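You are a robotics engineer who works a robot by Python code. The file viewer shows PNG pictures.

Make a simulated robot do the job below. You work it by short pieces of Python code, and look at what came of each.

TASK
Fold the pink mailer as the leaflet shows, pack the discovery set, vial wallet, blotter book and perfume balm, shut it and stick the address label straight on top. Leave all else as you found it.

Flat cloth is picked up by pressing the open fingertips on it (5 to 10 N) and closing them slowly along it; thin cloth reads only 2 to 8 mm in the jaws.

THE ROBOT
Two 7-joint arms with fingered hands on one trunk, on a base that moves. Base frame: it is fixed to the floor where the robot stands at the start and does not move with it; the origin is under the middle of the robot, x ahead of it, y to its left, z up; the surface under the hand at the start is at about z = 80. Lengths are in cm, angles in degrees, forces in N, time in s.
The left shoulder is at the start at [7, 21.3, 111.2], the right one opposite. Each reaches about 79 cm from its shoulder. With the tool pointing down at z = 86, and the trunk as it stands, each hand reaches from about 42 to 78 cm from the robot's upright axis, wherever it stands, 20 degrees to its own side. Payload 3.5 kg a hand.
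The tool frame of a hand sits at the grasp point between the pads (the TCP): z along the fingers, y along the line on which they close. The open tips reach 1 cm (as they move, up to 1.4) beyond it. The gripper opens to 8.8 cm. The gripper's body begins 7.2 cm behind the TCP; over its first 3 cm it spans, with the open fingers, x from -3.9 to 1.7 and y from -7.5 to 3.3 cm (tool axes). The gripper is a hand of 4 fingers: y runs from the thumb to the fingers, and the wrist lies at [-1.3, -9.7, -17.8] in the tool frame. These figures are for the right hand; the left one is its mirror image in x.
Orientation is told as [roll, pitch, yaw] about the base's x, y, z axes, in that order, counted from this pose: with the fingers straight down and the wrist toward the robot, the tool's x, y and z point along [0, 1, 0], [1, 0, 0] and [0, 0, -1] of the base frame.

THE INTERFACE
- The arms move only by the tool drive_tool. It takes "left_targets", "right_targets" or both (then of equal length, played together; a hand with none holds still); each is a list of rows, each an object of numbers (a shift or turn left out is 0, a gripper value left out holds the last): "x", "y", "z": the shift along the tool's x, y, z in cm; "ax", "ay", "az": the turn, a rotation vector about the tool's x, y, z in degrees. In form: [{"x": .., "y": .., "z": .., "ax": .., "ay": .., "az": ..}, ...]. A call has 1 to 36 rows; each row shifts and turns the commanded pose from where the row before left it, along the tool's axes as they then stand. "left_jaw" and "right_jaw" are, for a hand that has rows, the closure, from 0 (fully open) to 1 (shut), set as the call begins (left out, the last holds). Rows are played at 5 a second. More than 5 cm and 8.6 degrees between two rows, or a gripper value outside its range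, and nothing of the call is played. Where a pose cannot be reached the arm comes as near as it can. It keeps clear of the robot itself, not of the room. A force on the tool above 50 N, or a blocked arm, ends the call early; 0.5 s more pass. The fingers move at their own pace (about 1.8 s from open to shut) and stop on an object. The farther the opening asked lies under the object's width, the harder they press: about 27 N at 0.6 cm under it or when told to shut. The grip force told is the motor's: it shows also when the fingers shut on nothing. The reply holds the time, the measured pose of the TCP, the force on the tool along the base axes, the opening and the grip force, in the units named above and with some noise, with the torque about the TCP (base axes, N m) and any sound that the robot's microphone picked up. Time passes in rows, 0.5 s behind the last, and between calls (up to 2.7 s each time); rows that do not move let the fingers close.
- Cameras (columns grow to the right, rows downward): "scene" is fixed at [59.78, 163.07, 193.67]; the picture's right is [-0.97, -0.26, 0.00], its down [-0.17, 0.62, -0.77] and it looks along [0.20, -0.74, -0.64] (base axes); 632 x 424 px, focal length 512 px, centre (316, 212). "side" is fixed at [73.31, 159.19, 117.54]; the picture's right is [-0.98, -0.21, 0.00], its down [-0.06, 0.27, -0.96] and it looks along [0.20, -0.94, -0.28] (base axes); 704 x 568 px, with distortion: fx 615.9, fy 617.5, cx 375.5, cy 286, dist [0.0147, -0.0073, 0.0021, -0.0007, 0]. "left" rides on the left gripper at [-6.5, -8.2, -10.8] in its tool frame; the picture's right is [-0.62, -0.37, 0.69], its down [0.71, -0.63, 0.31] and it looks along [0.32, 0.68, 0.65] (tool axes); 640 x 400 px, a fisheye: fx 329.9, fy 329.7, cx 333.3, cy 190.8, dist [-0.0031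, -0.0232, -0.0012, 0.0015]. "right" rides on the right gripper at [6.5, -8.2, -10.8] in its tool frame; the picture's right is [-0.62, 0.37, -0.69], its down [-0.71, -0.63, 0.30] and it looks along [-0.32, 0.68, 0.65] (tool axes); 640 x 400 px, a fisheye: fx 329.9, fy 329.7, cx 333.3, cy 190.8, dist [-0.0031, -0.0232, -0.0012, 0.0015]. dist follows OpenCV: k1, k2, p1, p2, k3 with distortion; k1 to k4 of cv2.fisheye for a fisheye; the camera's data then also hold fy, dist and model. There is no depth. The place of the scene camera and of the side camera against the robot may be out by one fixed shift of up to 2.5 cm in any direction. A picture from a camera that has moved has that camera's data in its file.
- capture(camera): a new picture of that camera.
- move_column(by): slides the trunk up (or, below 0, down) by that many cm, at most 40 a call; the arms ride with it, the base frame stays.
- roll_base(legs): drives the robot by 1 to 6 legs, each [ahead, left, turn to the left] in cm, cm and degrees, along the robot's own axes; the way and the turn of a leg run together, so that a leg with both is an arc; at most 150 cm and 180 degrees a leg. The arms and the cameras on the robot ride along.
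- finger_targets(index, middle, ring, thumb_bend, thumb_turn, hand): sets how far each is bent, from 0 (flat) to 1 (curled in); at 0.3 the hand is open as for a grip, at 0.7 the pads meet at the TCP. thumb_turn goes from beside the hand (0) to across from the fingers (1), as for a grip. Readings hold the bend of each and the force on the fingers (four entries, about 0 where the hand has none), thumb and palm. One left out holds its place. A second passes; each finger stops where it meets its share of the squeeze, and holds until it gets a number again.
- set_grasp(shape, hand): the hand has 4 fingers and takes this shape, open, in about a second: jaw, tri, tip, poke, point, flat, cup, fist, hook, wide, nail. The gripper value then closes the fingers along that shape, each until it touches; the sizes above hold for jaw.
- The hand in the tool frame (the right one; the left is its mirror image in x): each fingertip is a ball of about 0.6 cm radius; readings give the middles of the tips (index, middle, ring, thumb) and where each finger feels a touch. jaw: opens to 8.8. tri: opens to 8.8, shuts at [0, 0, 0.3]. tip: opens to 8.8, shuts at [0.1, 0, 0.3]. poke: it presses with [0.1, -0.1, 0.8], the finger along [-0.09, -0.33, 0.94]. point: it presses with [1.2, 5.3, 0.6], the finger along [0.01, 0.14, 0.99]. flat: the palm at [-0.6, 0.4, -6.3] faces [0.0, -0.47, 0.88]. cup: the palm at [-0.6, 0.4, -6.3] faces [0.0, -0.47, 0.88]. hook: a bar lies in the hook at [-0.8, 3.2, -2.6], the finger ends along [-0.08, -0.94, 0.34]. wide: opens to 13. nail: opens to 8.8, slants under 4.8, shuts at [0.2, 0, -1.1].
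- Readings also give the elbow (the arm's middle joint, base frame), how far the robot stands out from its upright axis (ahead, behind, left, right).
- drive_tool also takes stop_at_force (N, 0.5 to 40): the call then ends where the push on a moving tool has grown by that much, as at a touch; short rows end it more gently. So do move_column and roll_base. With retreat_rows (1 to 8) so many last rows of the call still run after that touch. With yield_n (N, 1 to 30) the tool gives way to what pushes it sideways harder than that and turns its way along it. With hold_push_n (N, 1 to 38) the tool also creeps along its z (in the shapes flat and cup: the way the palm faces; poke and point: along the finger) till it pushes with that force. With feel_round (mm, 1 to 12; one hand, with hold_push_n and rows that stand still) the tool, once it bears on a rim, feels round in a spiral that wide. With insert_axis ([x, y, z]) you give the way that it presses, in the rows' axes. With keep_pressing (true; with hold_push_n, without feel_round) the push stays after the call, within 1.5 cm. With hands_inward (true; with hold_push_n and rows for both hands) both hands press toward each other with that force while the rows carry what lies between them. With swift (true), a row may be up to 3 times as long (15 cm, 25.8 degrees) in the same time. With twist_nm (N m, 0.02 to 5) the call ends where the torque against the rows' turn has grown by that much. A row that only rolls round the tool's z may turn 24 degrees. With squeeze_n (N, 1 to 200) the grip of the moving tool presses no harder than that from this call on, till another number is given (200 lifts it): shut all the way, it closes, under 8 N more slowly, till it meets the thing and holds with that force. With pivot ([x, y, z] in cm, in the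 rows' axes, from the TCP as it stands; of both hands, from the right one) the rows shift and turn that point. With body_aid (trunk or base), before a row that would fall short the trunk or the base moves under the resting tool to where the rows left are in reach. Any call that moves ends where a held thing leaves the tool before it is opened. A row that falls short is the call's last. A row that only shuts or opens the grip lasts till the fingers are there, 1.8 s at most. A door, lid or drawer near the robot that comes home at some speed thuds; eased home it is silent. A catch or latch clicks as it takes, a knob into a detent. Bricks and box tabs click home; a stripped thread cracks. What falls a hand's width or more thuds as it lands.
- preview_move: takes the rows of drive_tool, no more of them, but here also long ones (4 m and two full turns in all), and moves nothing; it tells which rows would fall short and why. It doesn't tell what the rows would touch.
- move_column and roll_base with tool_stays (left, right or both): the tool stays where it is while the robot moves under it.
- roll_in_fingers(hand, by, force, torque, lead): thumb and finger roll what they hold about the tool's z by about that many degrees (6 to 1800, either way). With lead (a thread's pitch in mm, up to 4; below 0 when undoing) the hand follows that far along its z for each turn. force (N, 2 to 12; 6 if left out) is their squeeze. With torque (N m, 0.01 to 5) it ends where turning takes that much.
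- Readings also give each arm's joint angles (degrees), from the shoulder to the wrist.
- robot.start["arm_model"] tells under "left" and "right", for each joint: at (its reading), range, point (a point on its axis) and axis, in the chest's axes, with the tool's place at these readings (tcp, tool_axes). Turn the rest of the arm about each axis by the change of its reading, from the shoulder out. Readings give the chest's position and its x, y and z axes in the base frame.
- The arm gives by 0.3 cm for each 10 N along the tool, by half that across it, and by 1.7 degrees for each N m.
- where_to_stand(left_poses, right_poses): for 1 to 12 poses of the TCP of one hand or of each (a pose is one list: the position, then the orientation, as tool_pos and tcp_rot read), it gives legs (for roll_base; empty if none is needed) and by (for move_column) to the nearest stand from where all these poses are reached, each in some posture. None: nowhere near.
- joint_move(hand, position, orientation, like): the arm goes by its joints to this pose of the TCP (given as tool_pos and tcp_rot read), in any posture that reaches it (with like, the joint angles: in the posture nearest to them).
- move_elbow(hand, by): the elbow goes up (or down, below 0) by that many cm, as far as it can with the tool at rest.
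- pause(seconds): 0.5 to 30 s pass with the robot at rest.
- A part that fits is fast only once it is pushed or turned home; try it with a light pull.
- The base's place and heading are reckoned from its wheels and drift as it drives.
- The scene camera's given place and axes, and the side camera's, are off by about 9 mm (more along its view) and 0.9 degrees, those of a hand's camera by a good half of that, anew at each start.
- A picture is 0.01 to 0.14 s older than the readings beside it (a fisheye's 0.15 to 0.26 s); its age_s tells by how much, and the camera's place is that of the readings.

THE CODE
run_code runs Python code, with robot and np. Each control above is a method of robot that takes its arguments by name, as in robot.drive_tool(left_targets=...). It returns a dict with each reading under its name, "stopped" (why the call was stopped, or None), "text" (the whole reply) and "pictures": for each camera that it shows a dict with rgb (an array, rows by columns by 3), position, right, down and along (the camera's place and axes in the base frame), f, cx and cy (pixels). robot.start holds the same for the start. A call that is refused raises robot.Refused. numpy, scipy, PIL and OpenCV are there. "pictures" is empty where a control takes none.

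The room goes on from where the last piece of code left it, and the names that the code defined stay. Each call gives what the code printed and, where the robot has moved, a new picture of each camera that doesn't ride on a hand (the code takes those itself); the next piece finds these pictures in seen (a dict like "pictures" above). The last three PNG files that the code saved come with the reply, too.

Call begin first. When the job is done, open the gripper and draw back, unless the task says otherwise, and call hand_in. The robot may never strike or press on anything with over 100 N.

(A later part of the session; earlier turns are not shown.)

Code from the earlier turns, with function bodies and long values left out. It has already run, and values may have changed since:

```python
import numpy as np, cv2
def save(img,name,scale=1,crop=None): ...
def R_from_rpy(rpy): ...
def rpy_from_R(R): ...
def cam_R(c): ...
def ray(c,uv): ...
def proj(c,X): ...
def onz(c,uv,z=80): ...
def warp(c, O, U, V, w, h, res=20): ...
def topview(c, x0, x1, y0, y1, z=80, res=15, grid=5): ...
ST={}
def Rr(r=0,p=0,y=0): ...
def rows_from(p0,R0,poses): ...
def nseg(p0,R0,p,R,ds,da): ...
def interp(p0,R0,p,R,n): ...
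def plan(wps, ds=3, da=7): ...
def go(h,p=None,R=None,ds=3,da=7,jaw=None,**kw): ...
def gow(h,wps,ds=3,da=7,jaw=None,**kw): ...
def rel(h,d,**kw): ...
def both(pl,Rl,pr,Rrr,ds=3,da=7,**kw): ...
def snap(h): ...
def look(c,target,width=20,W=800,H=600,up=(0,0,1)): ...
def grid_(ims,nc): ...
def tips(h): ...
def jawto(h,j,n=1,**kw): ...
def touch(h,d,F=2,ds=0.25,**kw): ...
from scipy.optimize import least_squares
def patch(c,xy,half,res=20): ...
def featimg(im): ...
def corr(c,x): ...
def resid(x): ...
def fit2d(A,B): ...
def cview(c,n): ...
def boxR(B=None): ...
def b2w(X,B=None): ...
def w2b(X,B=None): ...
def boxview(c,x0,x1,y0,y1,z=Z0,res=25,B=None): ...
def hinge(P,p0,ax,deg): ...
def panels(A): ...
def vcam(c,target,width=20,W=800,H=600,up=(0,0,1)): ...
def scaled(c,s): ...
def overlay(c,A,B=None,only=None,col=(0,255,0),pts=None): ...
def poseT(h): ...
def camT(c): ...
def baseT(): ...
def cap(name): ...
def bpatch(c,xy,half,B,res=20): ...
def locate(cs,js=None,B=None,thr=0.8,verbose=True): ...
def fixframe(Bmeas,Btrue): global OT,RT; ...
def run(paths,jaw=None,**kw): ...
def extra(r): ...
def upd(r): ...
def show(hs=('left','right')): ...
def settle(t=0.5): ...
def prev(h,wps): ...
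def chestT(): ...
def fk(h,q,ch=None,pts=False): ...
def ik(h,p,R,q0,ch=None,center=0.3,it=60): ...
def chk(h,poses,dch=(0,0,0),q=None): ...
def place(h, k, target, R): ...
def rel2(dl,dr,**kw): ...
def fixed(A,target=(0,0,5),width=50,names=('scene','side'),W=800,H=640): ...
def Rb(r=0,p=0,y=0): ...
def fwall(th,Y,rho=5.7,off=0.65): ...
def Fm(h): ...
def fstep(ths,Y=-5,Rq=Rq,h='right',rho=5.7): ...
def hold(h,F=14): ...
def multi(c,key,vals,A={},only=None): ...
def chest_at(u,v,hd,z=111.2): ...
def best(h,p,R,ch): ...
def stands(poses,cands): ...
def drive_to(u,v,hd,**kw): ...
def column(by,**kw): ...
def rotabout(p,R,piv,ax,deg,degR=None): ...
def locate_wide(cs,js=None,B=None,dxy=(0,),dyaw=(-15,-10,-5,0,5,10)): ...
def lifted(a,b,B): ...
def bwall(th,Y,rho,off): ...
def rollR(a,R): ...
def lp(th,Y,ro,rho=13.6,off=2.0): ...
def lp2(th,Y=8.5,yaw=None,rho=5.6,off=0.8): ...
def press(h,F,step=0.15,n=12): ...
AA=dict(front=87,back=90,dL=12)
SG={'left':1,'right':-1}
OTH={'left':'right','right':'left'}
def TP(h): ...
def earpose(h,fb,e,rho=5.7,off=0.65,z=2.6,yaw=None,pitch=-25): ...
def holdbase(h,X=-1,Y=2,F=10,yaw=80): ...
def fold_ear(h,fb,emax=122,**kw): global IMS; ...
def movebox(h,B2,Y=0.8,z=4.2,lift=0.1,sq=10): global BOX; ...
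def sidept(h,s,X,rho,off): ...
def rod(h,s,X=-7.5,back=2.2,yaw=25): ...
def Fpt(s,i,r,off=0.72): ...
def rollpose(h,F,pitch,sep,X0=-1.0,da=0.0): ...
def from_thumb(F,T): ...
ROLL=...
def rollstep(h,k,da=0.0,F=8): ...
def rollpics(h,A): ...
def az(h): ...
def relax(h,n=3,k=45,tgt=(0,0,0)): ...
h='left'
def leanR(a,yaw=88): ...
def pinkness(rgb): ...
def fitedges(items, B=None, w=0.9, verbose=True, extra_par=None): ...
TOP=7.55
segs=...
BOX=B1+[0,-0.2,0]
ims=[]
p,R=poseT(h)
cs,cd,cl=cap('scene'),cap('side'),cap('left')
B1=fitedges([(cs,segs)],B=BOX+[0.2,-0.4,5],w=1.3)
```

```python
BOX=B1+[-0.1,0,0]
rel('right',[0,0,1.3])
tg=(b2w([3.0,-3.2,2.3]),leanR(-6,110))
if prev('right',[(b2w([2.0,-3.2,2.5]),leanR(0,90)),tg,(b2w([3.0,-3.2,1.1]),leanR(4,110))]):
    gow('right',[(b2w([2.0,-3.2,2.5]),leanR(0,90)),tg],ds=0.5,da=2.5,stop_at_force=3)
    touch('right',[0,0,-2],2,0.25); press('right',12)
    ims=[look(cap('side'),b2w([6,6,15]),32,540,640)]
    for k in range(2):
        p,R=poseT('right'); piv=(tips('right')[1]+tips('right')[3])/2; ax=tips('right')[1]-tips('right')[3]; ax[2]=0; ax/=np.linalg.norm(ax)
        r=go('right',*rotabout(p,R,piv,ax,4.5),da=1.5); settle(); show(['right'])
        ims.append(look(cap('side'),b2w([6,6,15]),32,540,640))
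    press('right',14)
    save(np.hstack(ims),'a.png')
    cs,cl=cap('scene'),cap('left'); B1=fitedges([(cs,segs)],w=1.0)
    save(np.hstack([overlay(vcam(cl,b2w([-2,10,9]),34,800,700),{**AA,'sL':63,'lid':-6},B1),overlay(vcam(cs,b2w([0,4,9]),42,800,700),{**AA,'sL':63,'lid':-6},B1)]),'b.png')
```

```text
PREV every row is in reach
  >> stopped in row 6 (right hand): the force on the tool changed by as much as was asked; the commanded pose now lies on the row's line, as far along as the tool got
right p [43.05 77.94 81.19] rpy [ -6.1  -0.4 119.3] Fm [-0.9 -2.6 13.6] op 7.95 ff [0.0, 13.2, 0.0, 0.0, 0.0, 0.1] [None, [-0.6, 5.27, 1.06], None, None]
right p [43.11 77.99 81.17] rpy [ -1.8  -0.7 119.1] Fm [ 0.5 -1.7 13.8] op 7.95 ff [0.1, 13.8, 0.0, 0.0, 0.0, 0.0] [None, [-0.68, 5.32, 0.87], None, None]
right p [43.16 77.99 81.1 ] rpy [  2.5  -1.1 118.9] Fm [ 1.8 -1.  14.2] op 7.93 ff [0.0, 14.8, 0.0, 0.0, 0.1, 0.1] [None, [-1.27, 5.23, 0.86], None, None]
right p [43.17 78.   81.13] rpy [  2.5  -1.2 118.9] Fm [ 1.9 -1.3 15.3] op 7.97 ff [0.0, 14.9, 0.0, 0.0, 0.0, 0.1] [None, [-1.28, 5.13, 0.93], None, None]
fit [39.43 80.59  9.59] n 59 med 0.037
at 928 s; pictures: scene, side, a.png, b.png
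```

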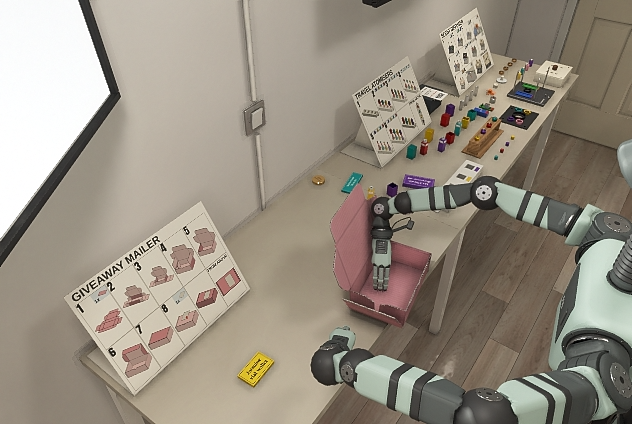

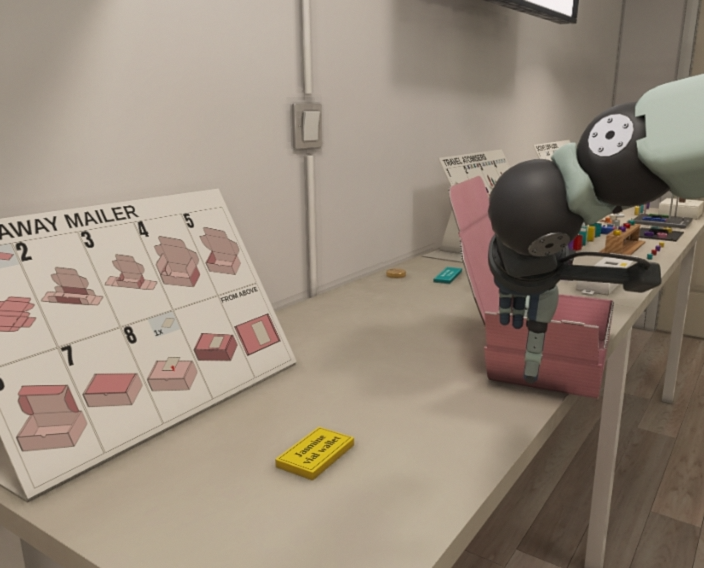

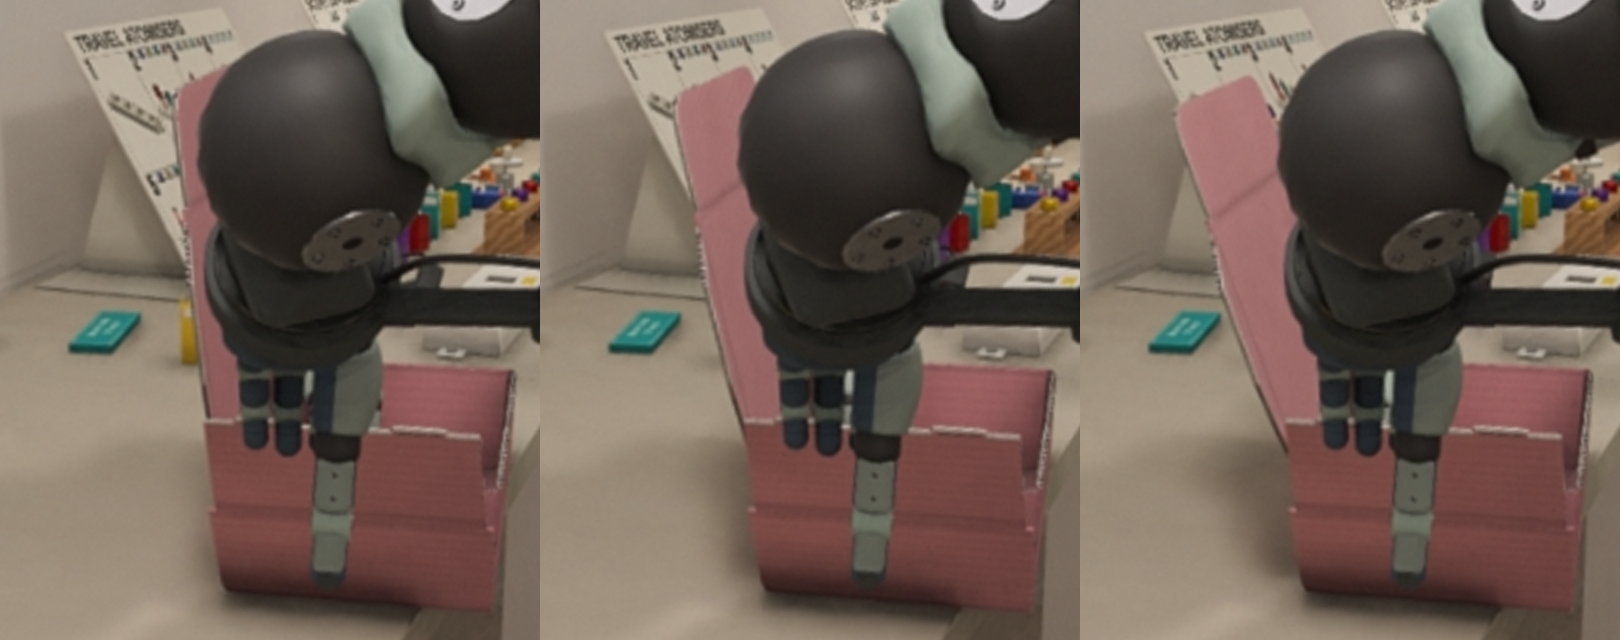

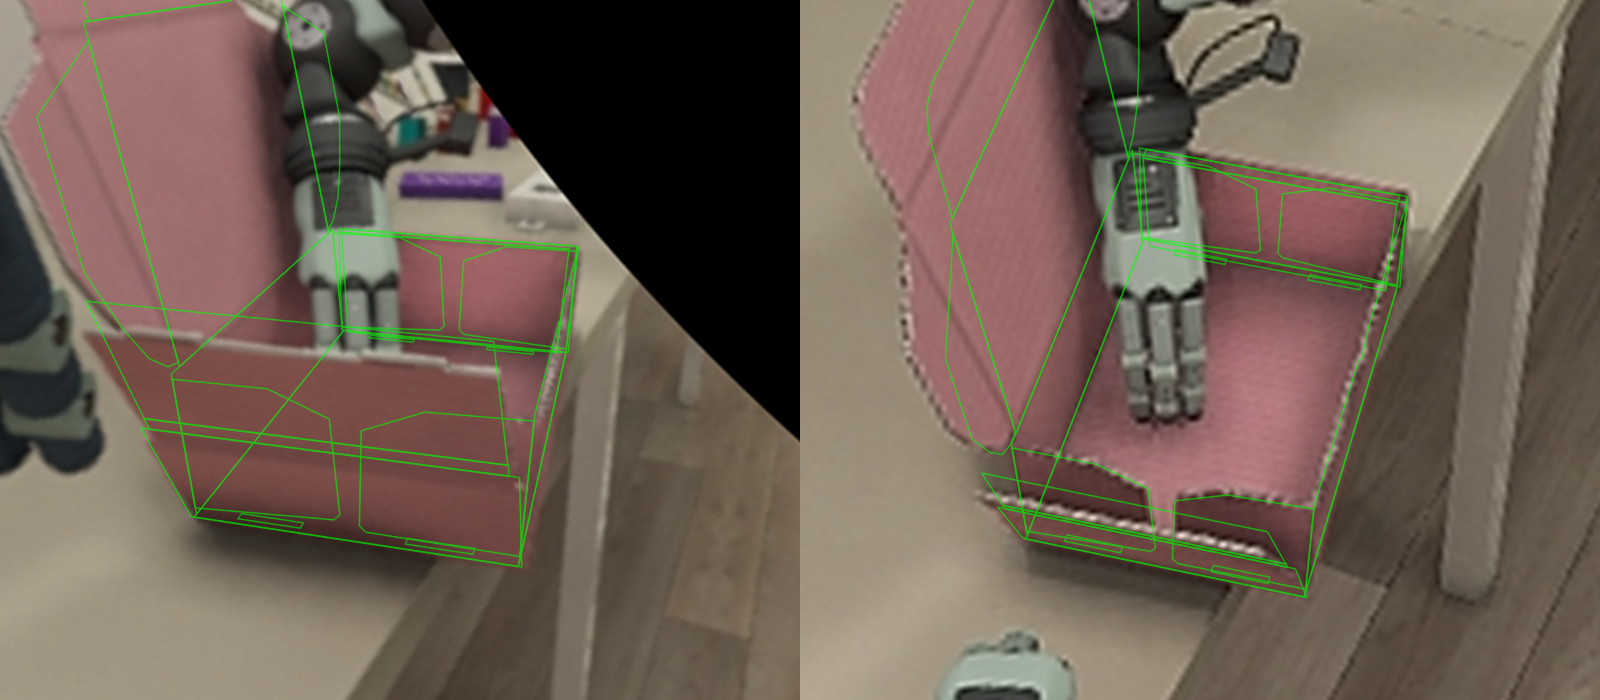

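```python
BOX=B1.copy()
p,R=poseT('right'); piv=(tips('right')[1]+tips('right')[3])/2; ax=tips('right')[1]-tips('right')[3]; ax[2]=0; ax/=np.linalg.norm(ax)
p,R=rotabout(p,R,piv,ax,-3); p,R=rotabout(p,R,tips('right')[1],np.cross(ax,[0,0,1]),2.2)
go('right',p,R,da=1); press('right',13)
XR=0.3
def rollstep(h,k,da=0.0,F=8):
    p,R,j=rollpose(h,*ROLL[k],X0=XR,da=da)
    r=go(h,p,R,ds=0.5,da=2.5,jaw=j,stop_at_force=F); settle(); print(k,end=' '); show([h]); print('     ',az(h),'hold',Fm(OTH[h]).round(1)); return r
p0,R0,j0=rollpose(h,*ROLL[0],X0=XR); pre=p0+boxR()@[0,SG[h]*4,0]
II=[0,8,20,35,55,75,90,105,120,135,150,163,180]
if prev(h,[(pre,R0)]+[rollpose(h,*q,X0=XR)[:2] for q in ROLL]):
    gow(h,[(pre,R0)],jaw=j0,ds=2); ims=[]
    for k in range(0,5):
        r=rollstep(h,k)
        if k in(2,4) or r['stopped']: ims.append(rollpics(h,{**AA,'sL':[50,65,80,90,90][k],'iL':II[k]}))
        if r['stopped']: break
    save(np.vstack(ims),'a.png')
```

```text
right p [43.2  77.98 80.97] rpy [ -0.6  -2.2 118.9] Fm [ 1.3 -0.8 15.1] op 7.76 ff [0.0, 7.1, 0.0, 0.0, 8.6, 0.0] [None, [-0.74, 5.21, 0.99], None, [0.16, -5.61, 0.57]]
PREV every row is in reach
0 left p [ 35.8  103.62  87.13] rpy [  0.1 -45.3 -80.4] Fm [-0.  -0.   0.3] op 6.17 ff [0.0, 0.0, 0.0, 0.0, 0.0, 0.1] 
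      [[-8.65, 9.46], [-8.7, 9.42], [-8.86, 9.83], [-14.1, 4.27]] hold [-0.2 -0.8 15.9]
1 left p [ 36.38 100.56  89.58] rpy [  0.4 -42.  -80.6] Fm [-0.1  0.  -0.2] op 6.17 ff [0.1, 0.3, 0.0, 0.1, 0.0, 0.0] 
      [[-5.4, 11.74], [-5.39, 11.72], [-5.59, 12.13], [-11.15, 6.87]] hold [ 0.3 -0.9 15.9]
2 left p [37.   96.26 90.8 ] rpy [ -0.4 -38.3 -80.1] Fm [-0.3  0.4 -0.2] op 6.22 ff [0.1, 0.5, 0.1, 0.0, 0.0, 0.1] [None, [0.86, 5.16, -0.23], None, None]
      [[-0.93, 12.76], [-0.92, 12.73], [-1.09, 13.13], [-6.97, 8.27]] hold [ 0.  -0.9 16. ]
3 left p [37.74 93.28 90.72] rpy [  0.2 -34.7 -80.7] Fm [-0.4  2.3  0.9] op 6.35 ff [2.2, 0.0, 0.1, 0.0, 0.0, 0.1] [[-0.88, 4.09, 0.96], None, None, None]
      [[2.29, 12.47], [2.1, 12.63], [2.12, 12.88], [-4.06, 8.37]] hold [ 0.4 -0.2 16.2]
4 left p [37.74 91.54 89.73] rpy [  0.  -32.  -80.3] Fm [0.2 1.7 1.3] op 6.08 ff [0.0, 2.2, 0.1, 0.1, 0.0, 0.1] [None, [0.87, 3.7, 1.0], None, None]
      [[3.92, 11.48], [3.93, 11.38], [3.92, 11.73], [-2.46, 7.53]] hold [-0.4 -0.6 15.3]
at 950 s; pictures: scene, side, a.png
```

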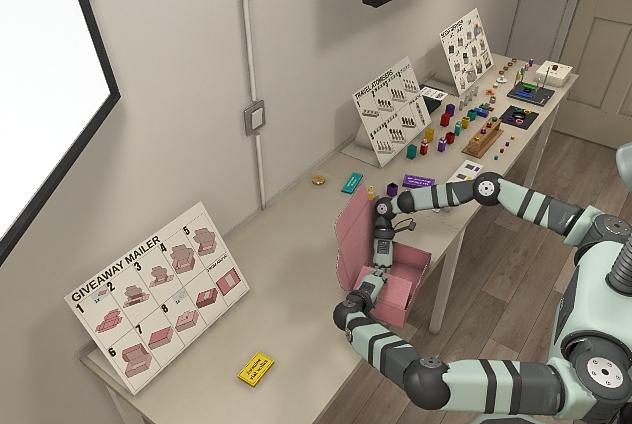

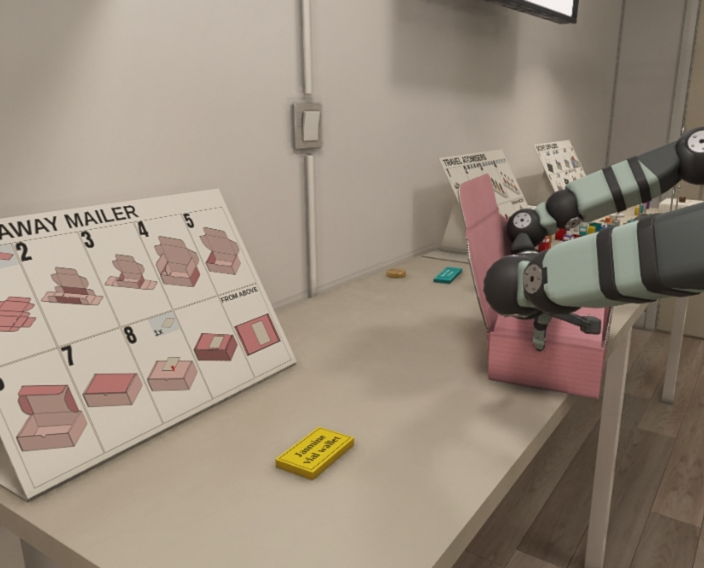

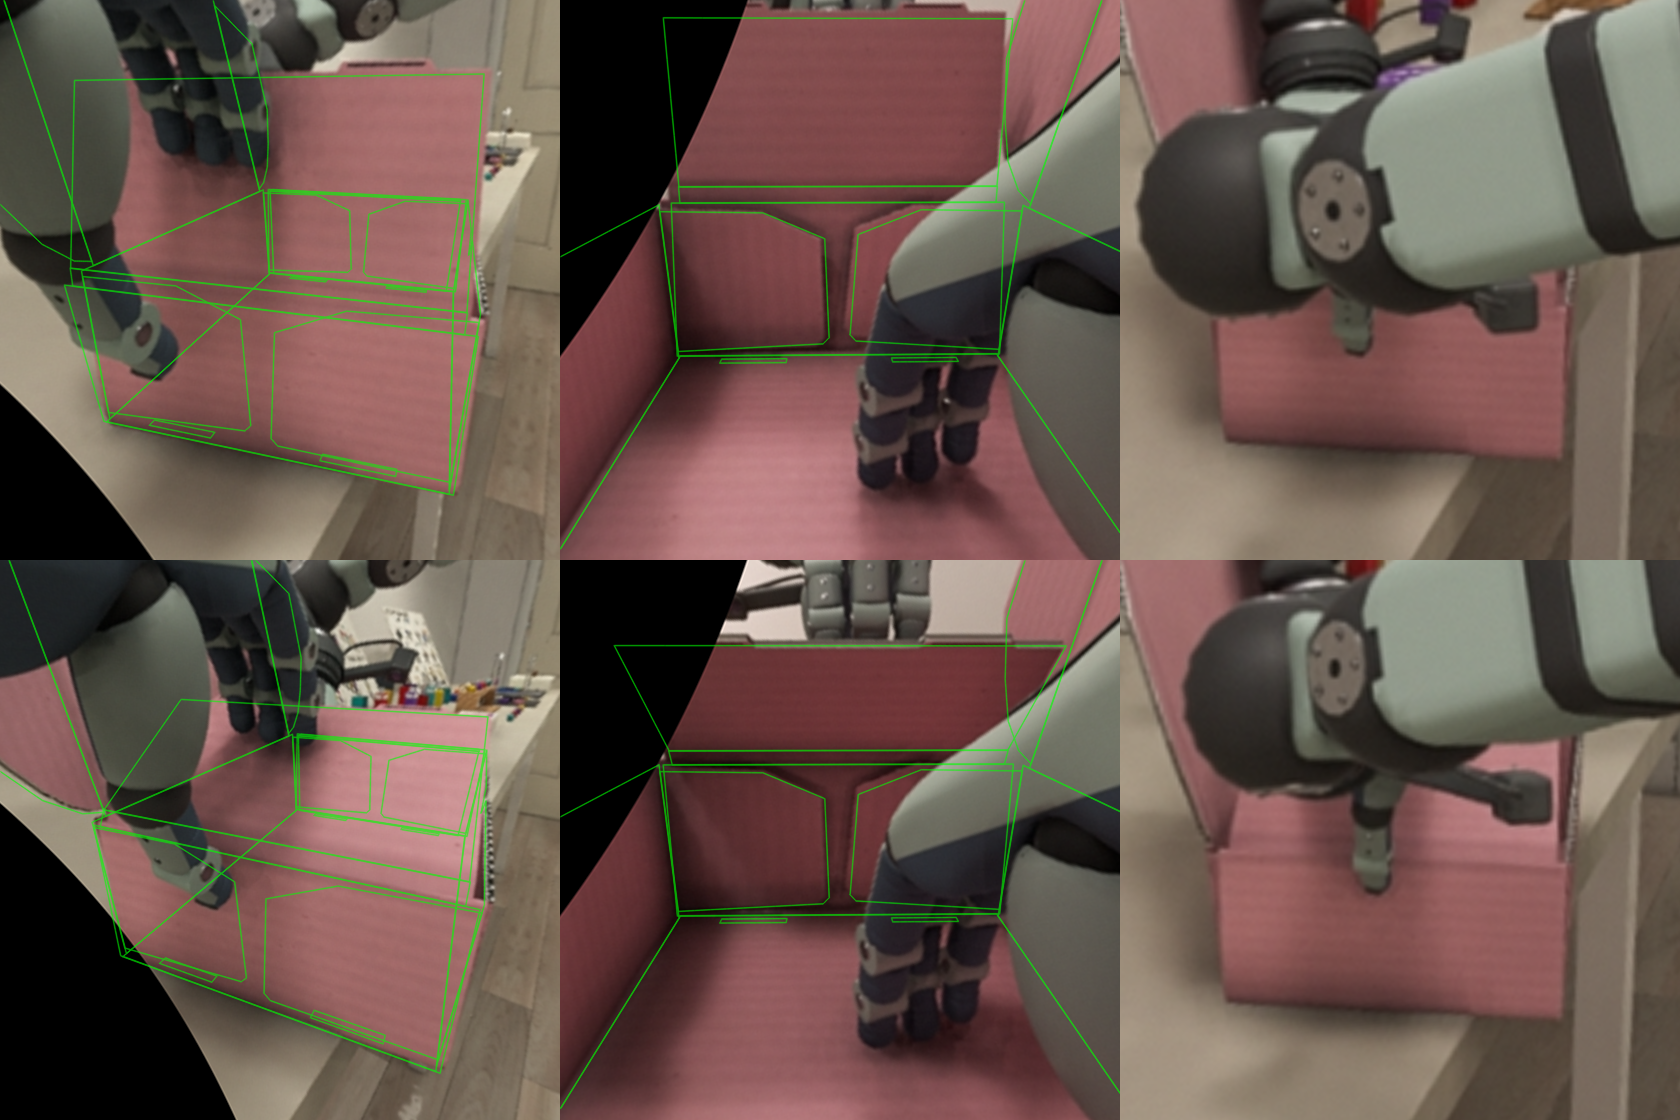

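```python
import inspect
print(ROLL, II, XR, BOX, AA, h)
show()
```

```text
[(array([-8.81,  9.53]), -45, 7.4), (array([-5.45, 11.85]), -42, 7.4), (array([-1.14, 12.94]), -38, 7.4), (array([ 2.39, 12.51]), -35, 7.4), (array([ 3.87, 11.46]), -32, 7.4), (array([4.91, 9.98]), np.float64(-32.8793306993544), np.float64(7.1523608168481845)), (array([5.33, 8.7 ]), np.float64(-24.96282015046313), np.float64(6.872330578942137)), (array([5.42, 7.36]), np.float64(-15.68224713624479), np.float64(6.510145296741497)), (array([5.08, 6.1 ]), np.float64(-6.718511559956897), np.float64(5.970840794571705)), (array([4.38, 5.06]), np.float64(0.3924492663501275), np.float64(5.2341298291410965)), (array([3.5 , 4.28]), np.float64(6.817272148440737), np.float64(4.378942795708724)), (array([2.63, 3.85]), np.float64(8.170143738060448), np.float64(3.514698023292368)), (array([1.47, 3.45]), np.float64(9.782407031807283), np.float64(2.354230235129946))] [0, 8, 20, 35, 55, 75, 90, 105, 120, 135, 150, 163, 180] 0.3 [39.43 80.59  9.59] {'front': 88, 'back': 86, 'dL': 11, 'efL': 88, 'ebL': 90, 'efR': 88, 'ebR': 90, 'sR': 90, 'iR': 180, 'lid': -10} left
left p [37.74 91.54 89.73] rpy [  0.  -32.  -80.3] Fm [0.2 1.7 1.3] op 6.08 ff [0.0, 2.2, 0.1, 0.1, 0.0, 0.1] [None, [0.87, 3.7, 1.0], None, None]
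right p [43.2  77.97 80.96] rpy [ -0.5  -1.7 119.2] Fm [-0.4 -0.6 15.3] op 7.73 ff [0.0, 7.5, 0.0, 0.1, 7.3, 0.1] [None, [-0.66, 5.25, 0.9], None, [0.34, -5.5, 0.68]]
at 950 s; pictures: none, as the robot has not moved
```

```python
for k in range(5,9):
    r=rollstep(h,k,F=9)
    if r.get('stopped'): print('STOP',r['stopped']); break
save(rollpics(h,{**AA,'sL':90,'iL':II[k]}),'a.png')
```

```text
5 left p [38.22 90.41 88.36] rpy [ -0.3 -32.9 -80.4] Fm [-0.9  0.7  1.4] op 5.84 ff [0.0, 1.5, 0.0, 0.0, 0.0, 0.0] [None, [0.89, 3.48, 1.01], None, None]
      [[4.99, 10.08], [4.98, 10.04], [4.95, 10.29], [-1.13, 6.19]] hold [ 0.9 -1.1 15. ]
6 left p [38.09 90.13 87.49] rpy [  0.1 -25.2 -80.3] Fm [0.6 0.2 1.5] op 5.6 ff [0.0, 1.5, 0.0, 0.1, 0.1, 0.1] [None, [0.86, 3.28, 1.06], None, None]
      [[5.35, 8.68], [5.39, 8.63], [5.38, 8.97], [-0.95, 5.83]] hold [ 1.5 -1.3 15.3]
7 left p [38.06 90.06 86.7 ] rpy [ -0.  -15.7 -80.4] Fm [-0.3  0.5  2. ] op 5.3 ff [0.1, 1.6, 0.0, 0.0, 0.1, 0.0] [None, [0.84, 3.17, 0.99], None, None]
      [[5.5, 7.21], [5.3, 7.16], [5.36, 7.52], [-1.04, 5.53]] hold [ 0.1  0.4 15.4]
8 left p [38.02 90.3  86.02] rpy [  0.1  -6.5 -80.7] Fm [-0.2 -0.8  2.5] op 5.04 ff [0.4, 1.6, 0.1, 0.0, 0.0, 0.1] [[-0.51, 2.63, 0.86], [0.81, 3.03, 1.02], None, None]
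      [[5.04, 6.02], [5.02, 5.93], [5.02, 6.37], [-1.13, 5.33]] hold [ 1.2  1.  15.7]
at 960 s; pictures: scene, side, a.png
```

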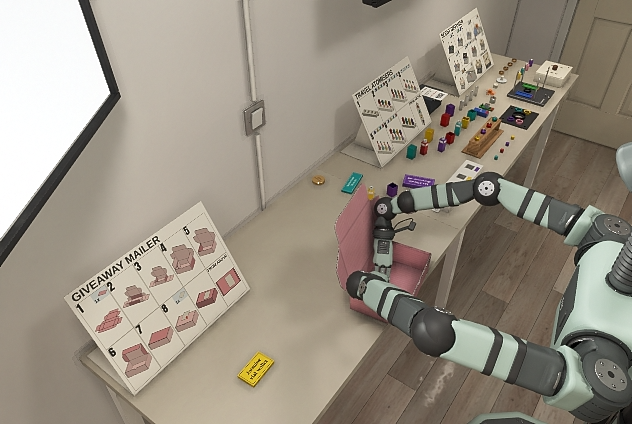

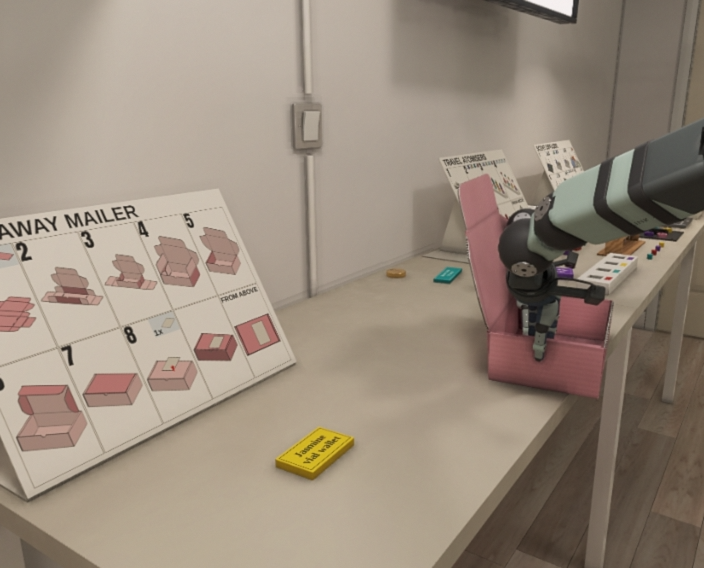

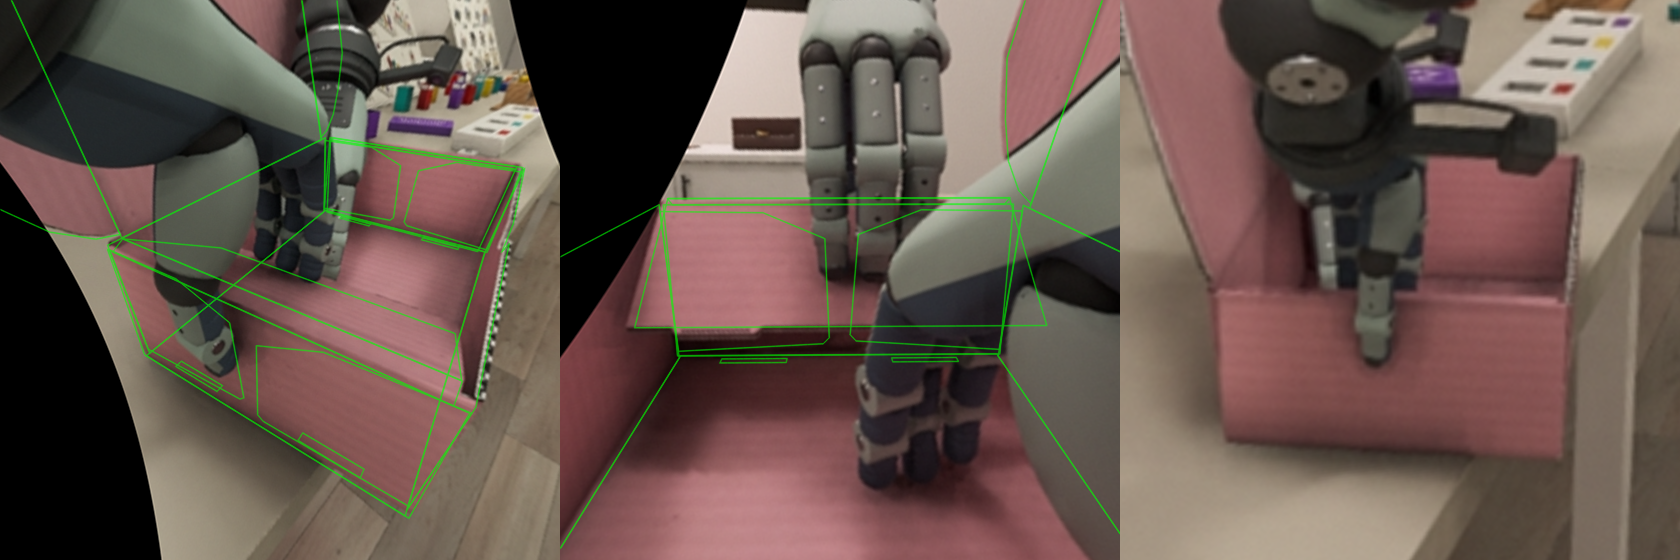

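```python
for k in range(9,12):
    r=rollstep(h,k,F=9)
    if r.get('stopped'): print('STOP',r['stopped']); break
    print([l for l in r['text'].split('\n') if 'sound' in l.lower() or 'click' in l.lower()])
save(rollpics(h,{**AA,'sL':90,'iL':II[k]}),'a.png')
```

```text
9 left p [38.28 90.37 85.5 ] rpy [  0.    0.3 -80.2] Fm [-1.   0.4  2.7] op 3.56 ff [0.6, 1.5, 0.2, 0.0, 1.7, 0.0] [[-0.43, 1.97, 0.73], [0.86, 2.21, 1.01], None, [0.01, -1.96, 0.25]]
      [[4.23, 5.21], [4.37, 5.26], [3.86, 5.35], [-0.56, 5.16]] hold [ 0.4  0.5 15.8]
[]
10 left p [37.92 90.82 84.78] rpy [  0.2   6.8 -80.2] Fm [ 1.2 -0.2  2.3] op 2.92 ff [0.3, 1.7, 0.0, 0.1, 0.5, 0.0] [[-0.54, 1.51, 0.59], [0.98, 1.57, 0.77], None, [0.01, -1.51, 0.06]]
      [[3.28, 4.21], [3.2, 4.29], [3.43, 4.52], [-0.75, 4.83]] hold [ 0.4  0.6 15.4]
[]
11 left p [37.82 91.26 84.33] rpy [  0.1   8.2 -80.6] Fm [-1.1 -0.5  2.2] op 2.13 ff [2.0, 1.4, 0.0, 0.1, 2.6, 0.0] [[-0.55, 1.09, 0.57], [0.93, 1.13, 0.51], None, [-0.04, -1.01, 0.1]]
      [[2.37, 3.81], [2.58, 3.86], [2.88, 4.02], [-0.56, 4.38]] hold [ 0.9  0.8 14.6]
[]
at 968 s; pictures: scene, side, a.png
```

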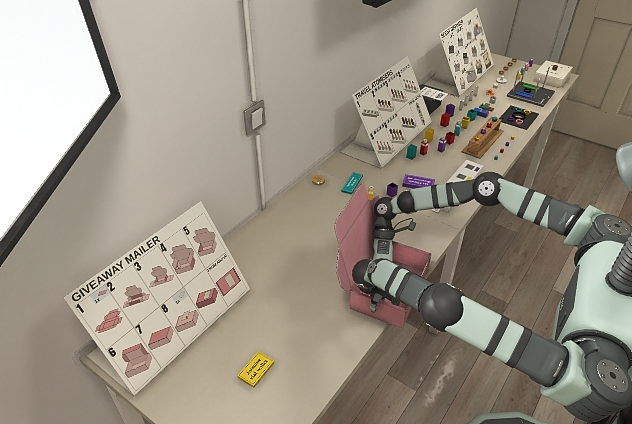

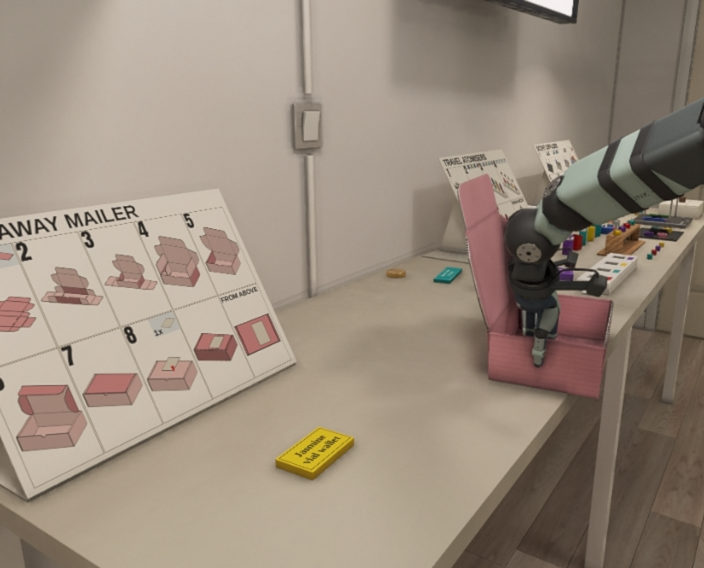

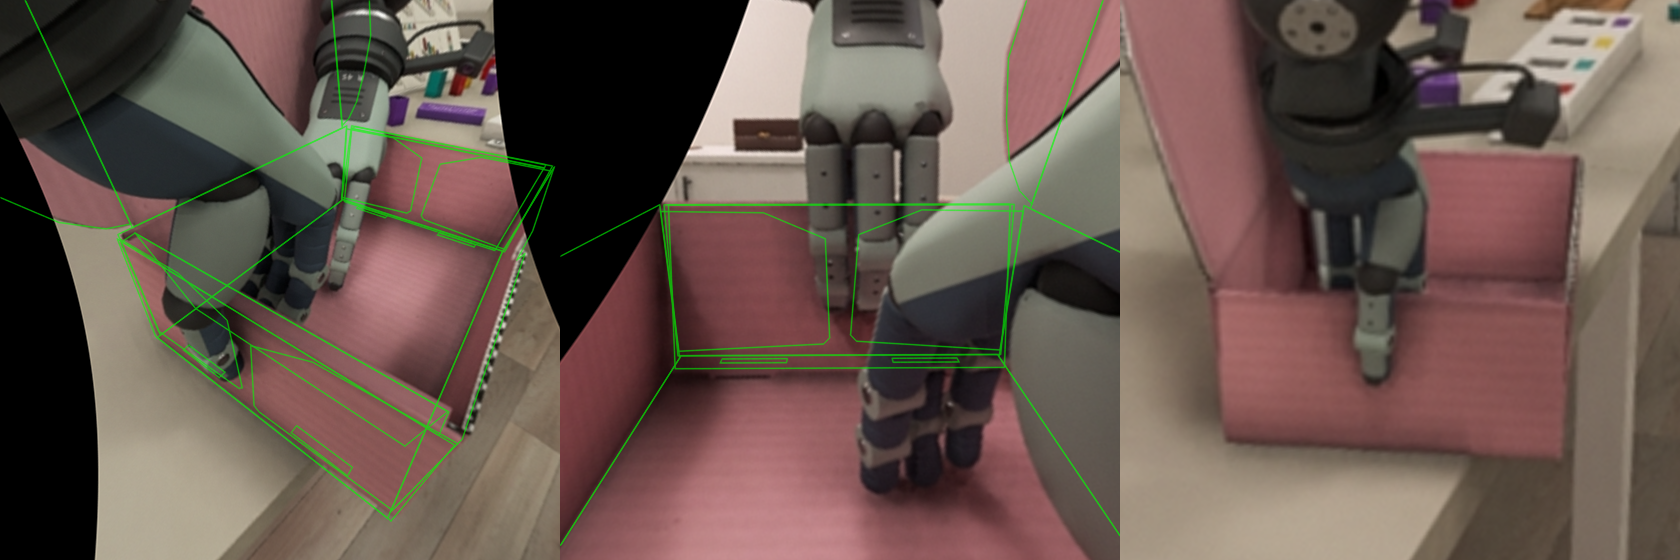

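```python
def snd(r): return [l for l in r['text'].split('\n') if any(w in l.lower() for w in ('sound','click','thud','heard'))]
r=rollstep(h,12,F=9); print(snd(r))
relax(h,4,tgt=(0,0,-1))
r=jawto(h,1.0,3); print(r['text'][:900]); settle(); show(); print(az(h))
save(rollpics(h,{**AA,'sL':90,'iL':180}),'a.png')
```

```text
12 left p [37.82 91.53 84.22] rpy [ -0.1   9.6 -80.7] Fm [ 0.4 -6.2  4.4] op 1.8 ff [8.2, 5.4, 1.7, 0.0, 8.9, 0.0] [[-0.57, 1.35, 0.52], [1.06, 1.41, 0.73], [2.28, 1.1, 0.19], [0.02, -0.97, 0.07]]
      [[2.21, 3.6], [2.39, 3.65], [2.16, 3.99], [-0.68, 4.27]] hold [ 0.6  2.  15.6]
[]
left p [37.94 91.95 84.17] rpy [ -0.3  10.  -80.3] Fm [ 0.5 -1.8  0.2] op 1.15 ff [1.5, 0.3, 0.5, 0.0, 0.3, 0.0] [[-0.52, 0.6, 0.48], [0.96, 0.59, 0.4], [2.32, 0.5, 0.05], [-0.03, -0.54, 0.08]]
time: 979.7
left_tool_pos: [68.5, 72.72, 84.25]
left_tcp_rot: [-0.3, 9.9, -101.4]
left_ft_force: [-2.1, -0.2, -1.1]
left_mean force: [-0.74, -0.39, -0.34]
left_ft_torque: [-0.05, 0.08, -0.11]
left_opening: 0.66
left_grasp_force: 27.2
left_shape: jaw
left_bend: [0.68, 0.68, 0.68, 0.67, 1.0]
left_finger forces: [14.1, 5.8, 3.3, 0.0, 22.5, 0.0]
left_fingertips: [[-0.2, 0.87, 0.24], [0.94, 0.87, 0.23], [2.26, 0.88, 0.02], [-0.03, -0.68, 0.09]]
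left_touch: [[-0.26, 0.66, 0.34], [0.86, 0.57, 0.33], [2.3, 0.5, 0.1], [-0.07, -0.38, 0.11]]
left_joint angles: [109.8, 4.7, 40.6, 68.6, 16.7, -41.1, -92.0]
left_elbow: [53.19, 96.44, 118.37]
right_tool_pos: [68.55, 57.57, 81.18]
right_tcp_rot: [-0.4, -1.4, 98.4]
right_ft_force: [-0.4, 1.9, 16.0]
right_mean force: [0.16, -0.44, 15.86]
right_ft_torque: [-0.24, -0.06, -0.03]
right_opening: 7.53
right_grasp_force: 0.1
right_shape: jaw
right_bend: [0.31, 0
left p [37.81 92.06 84.25] rpy [ -0.3   9.9 -80.6] Fm [-1.4 -0.5 -0. ] op 0.66 ff [14.0, 5.8, 3.3, 0.0, 22.8, 0.0] [[-0.2, 0.58, 0.29], [0.89, 0.57, 0.31], [2.25, 0.48, 0.07], [-0.03, -0.41, 0.06]]
right p [43.24 77.91 81.18] rpy [ -0.4  -1.4 119.2] Fm [-0.3  0.7 16. ] op 7.57 ff [0.1, 5.4, 0.0, 0.0, 10.6, 0.0] [None, [-0.75, 5.17, 0.96], None, [0.4, -5.21, 0.55]]
[[0.98, 3.87], [0.99, 3.87], [1.04, 4.07], [-0.52, 4.28]]
at 981 s; pictures: scene, side, a.png
```

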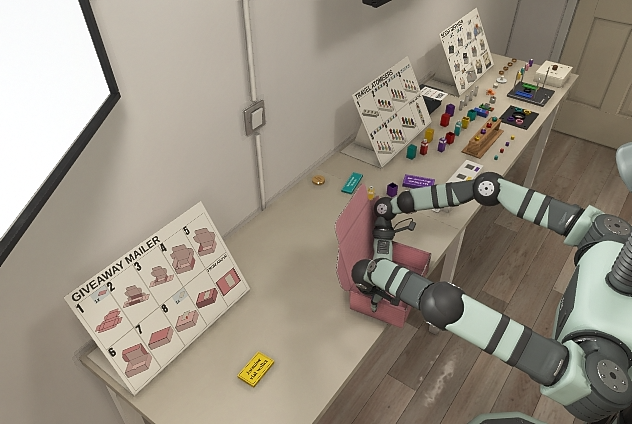

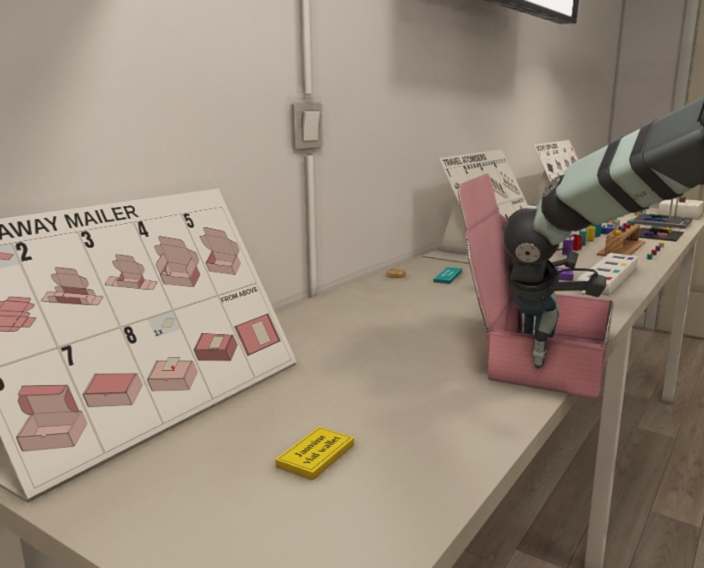

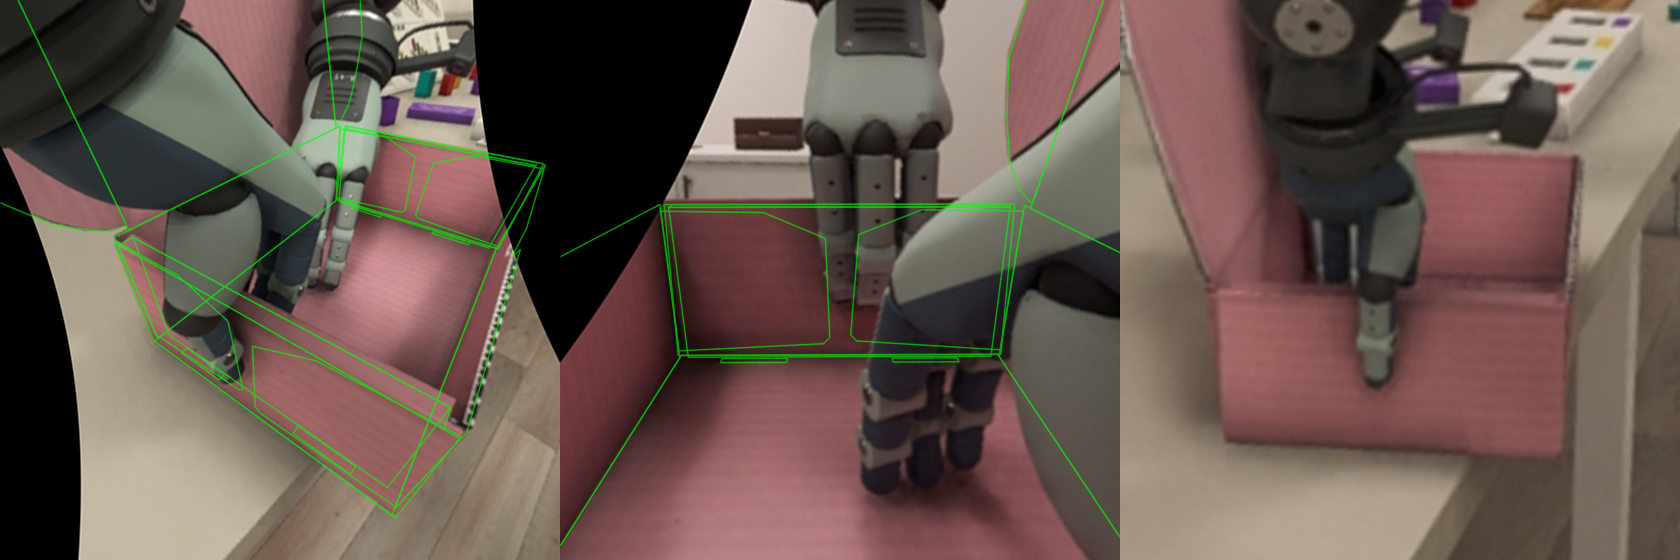

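```python
print(r['text'][900:])
r=jawto(h,0.85,3); settle(); show([h]); print(az(h)); print(r['text'][-300:])
```

```text
.3, 0.3, 0.38, 0.97]
right_finger forces: [0.0, 5.3, 0.1, 0.0, 10.6, 0.0]
right_fingertips: [[0.54, 4.97, 0.26], [-0.91, 4.98, 0.34], [-2.35, 5.01, 0.01], [0.17, -4.78, 0.09]]
right_touch: [-, [-0.74, 5.16, 0.91], -, [0.4, -5.39, 0.57]]
right_joint angles: [97.4, 15.0, 32.8, 46.9, -1.4, -69.0, -112.7]
right_elbow: [44.36, 48.14, 111.81]
left joints allow a turn about the tool's z of: [40.0, -120.0]
trunk travel left (down, up): [-66.7, 17.3]
robot x, y, heading: [14.19, 81.82, -10.5]
stands out: [66.9, 26.5, 29.2, 34.4]
chest position: [14.17, 81.5, 110.33]
chest axes: [[0.983, -0.1836, -0.0016], [0.1836, 0.983, -0.0001], [0.0016, -0.0002, 1.0]]
left p [37.85 92.03 84.26] rpy [ -0.4  10.  -80.4] Fm [ 0.1 -0.1  0. ] op 1.29 ff [0.3, 0.2, 0.0, 0.0, 0.0, 0.0] 
[[1.3, 3.66], [1.34, 3.74], [1.36, 4.01], [-0.96, 4.22]]
low a turn about the tool's z of: [40.0, -120.0]
trunk travel left (down, up): [-66.7, 17.3]
robot x, y, heading: [14.19, 81.82, -10.5]
stands out: [66.9, 26.5, 29.2, 34.5]
chest position: [14.18, 81.47, 110.33]
chest axes: [[0.983, -0.1837, -0.0017], [0.1837, 0.983, 0.0002], [0.0017, -0.0005, 1.0]]
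at 985 s; pictures: scene, side
```

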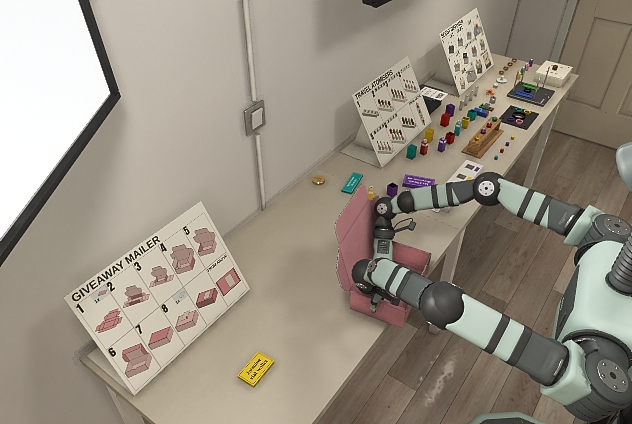

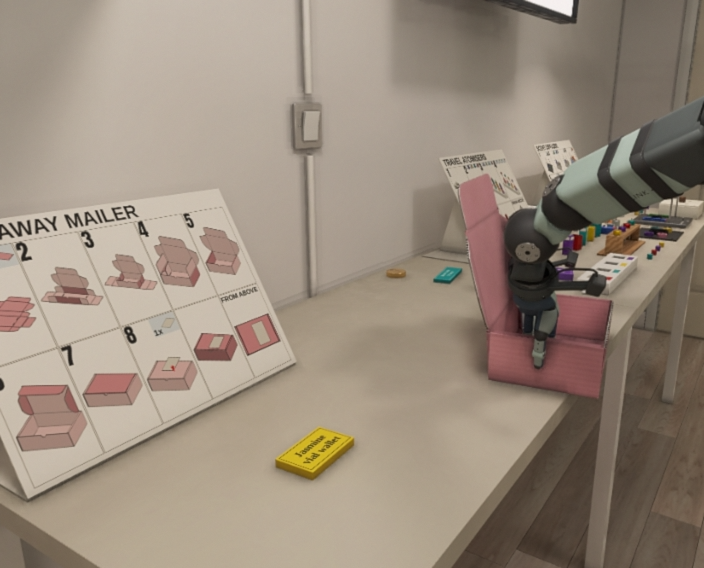

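```python
print([ (k,ST[k]) for k in ST if not k.startswith(('left','right','text'))])
r=jawto(h,0.6,3); extra(r); settle(); show([h]); print(az(h))
c=cap('right'); 
save(np.hstack([look(c,b2w([0,11,2]),18,800,600),look(cap('left'),b2w([0,-11,2]),20,800,600)]),'a.png')
```

```text
[('stopped', None), ('time', 985.1), ('trunk travel left (down, up)', [-66.7, 17.3]), ('robot x, y, heading', [14.19, 81.82, -10.5]), ('stands out', [66.9, 26.5, 29.2, 34.5]), ('chest position', [14.18, 81.47, 110.33]), ('chest axes', [[0.983, -0.1837, -0.0017], [0.1837, 0.983, 0.0002], [0.0016, -0.0005, 1.0]]), ('arm_model', {'left': {'at': [164.6, 48.32, 35.26, 107.89, 59.38, -15.47, -37.95], 'range': [[-66.0, 170.0], [-23.0, 147.0], [-147.0, 147.0], [2.0, 144.0], [-84.0, 84.0], [-115.0, 115.0], [-172.0, 172.0]], 'point': [[6.72, 14.46, 0.04], [6.72, 21.21, 0.05], [8.26, 27.82, 5.73], [14.49, 42.13, 19.57], [33.58, 30.66, 21.38], [39.01, 31.86, 16.76], [42.34, 31.86, 12.38]], 'axis': [[0.0, -1.0, -0.0007], [-0.9648, -0.0002, 0.2631], [-0.175, -0.7465, -0.642], [0.3964, 0.5435, -0.7399], [0.4434, 0.5924, 0.6727], [0.4899, -0.7886, 0.3716], [-0.6052, -0.0008, 0.7961]], 'slides': [False, False, False, False, False, False, False], 'tcp': [48.77, 30.61, -0.99], 'tool_axes': [[-0.0004, 1.0, 0.0007], [1.0, 0.0004, 0.0042], [0.0042, 0.0007, -1.0]]}, 'right': {'at': [157.72, 23.0, 44.19, 108.8, 50.88, -16.85, -9.8], 'range': [[-66.0, 170.0], [-23.0, 147.0], [-147.0, 147.0], [2.0, 144.0], [-84.0, 84.0], [-115.0, 115.0], [-172.0, 172.0]], 'point': [[6.72, -14.62, 0.02], [6.72, -21.37, 0.02], [9.79, -24.83, 7.56], [19.17, -31.06, 25.12], [34.44, -15.28, 20.99], [40.27, -15.63, 16.72], [43.6, -15.63, 12.35]], 'axis': [[0.0, -1.0, -0.0007], [0.9263, 0.0003, -0.3768], [0.3468, -0.3913, 0.8524], [-0.5401, 0.6596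, 0.5226], [-0.5755, 0.1637, -0.8013], [-0.1357, -0.9853, -0.1038], [0.605, 0.0006, -0.7962]], 'slides': [False, False, False, False, False, False, False], 'tcp': [50.03, -14.36, -1.02], 'tool_axes': [[0.0001, 1.0, 0.0008], [1.0, -0.0001, 0.004], [0.004, 0.0008, -1.0]]}}), ('stopped in row 17 (left hand)', "the force on the tool changed by as much as was asked; the commanded pose now lies on the row's line, as far along as the tool got"), ('stopped in row 15 (right hand)', "the force on the tool changed by as much as was asked; the commanded pose now lies on the row's line, as far along as the tool got"), ('stopped in row 10 (left hand)', "the force on the tool changed by as much as was asked; the commanded pose now lies on the row's line, as far along as the tool got"), ('stopped in row 15 (left hand)', "the force on the tool changed by as much as was asked; the commanded pose now lies on the row's line, as far along as the tool got"), ('stopped in row 14 (left hand)', "the force on the tool changed by as much as was asked; the commanded pose now lies on the row's line, as far along as the tool got"), ('stopped in row 12 (left hand)', "the force on the tool changed by as much as was asked; the commanded pose now lies on the row's line, as far along as the tool got"), ('stopped in row 11 (left hand)', "the force on the tool changed by as much as was asked; the commanded pose now lies on the row's line, as far along as the tool got"), ('stopped in row 9 (left hand)', "the force on the tool changed by as much as was asked; the commanded pose now lies on the row's line, as far along as the tool got"), ('stopped in row 10 (right hand)', "the force on the tool changed by as much as was asked; the commanded pose now lies on the row's line, as far along as the tool got"), ('heard',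 'click, click'), ('stopped in row 6 (right hand)', "the force on the tool changed by as much as was asked; the commanded pose now lies on the row's line, as far along as the tool got"), ('stopped in row 3 (left hand)', "the force on the tool changed by as much as was asked; the commanded pose now lies on the row's line, as far along as the tool got")]
left p [37.86 92.05 84.26] rpy [ -0.4  10.  -80.4] Fm [ 0.3 -0.2  0.3] op 3.34 ff [0.1, 0.0, 0.0, 0.0, 0.1, 0.0] 
[[2.44, 3.54], [2.35, 3.55], [2.56, 3.88], [-2.26, 4.39]]
at 990 s; pictures: scene, side, a.png
```

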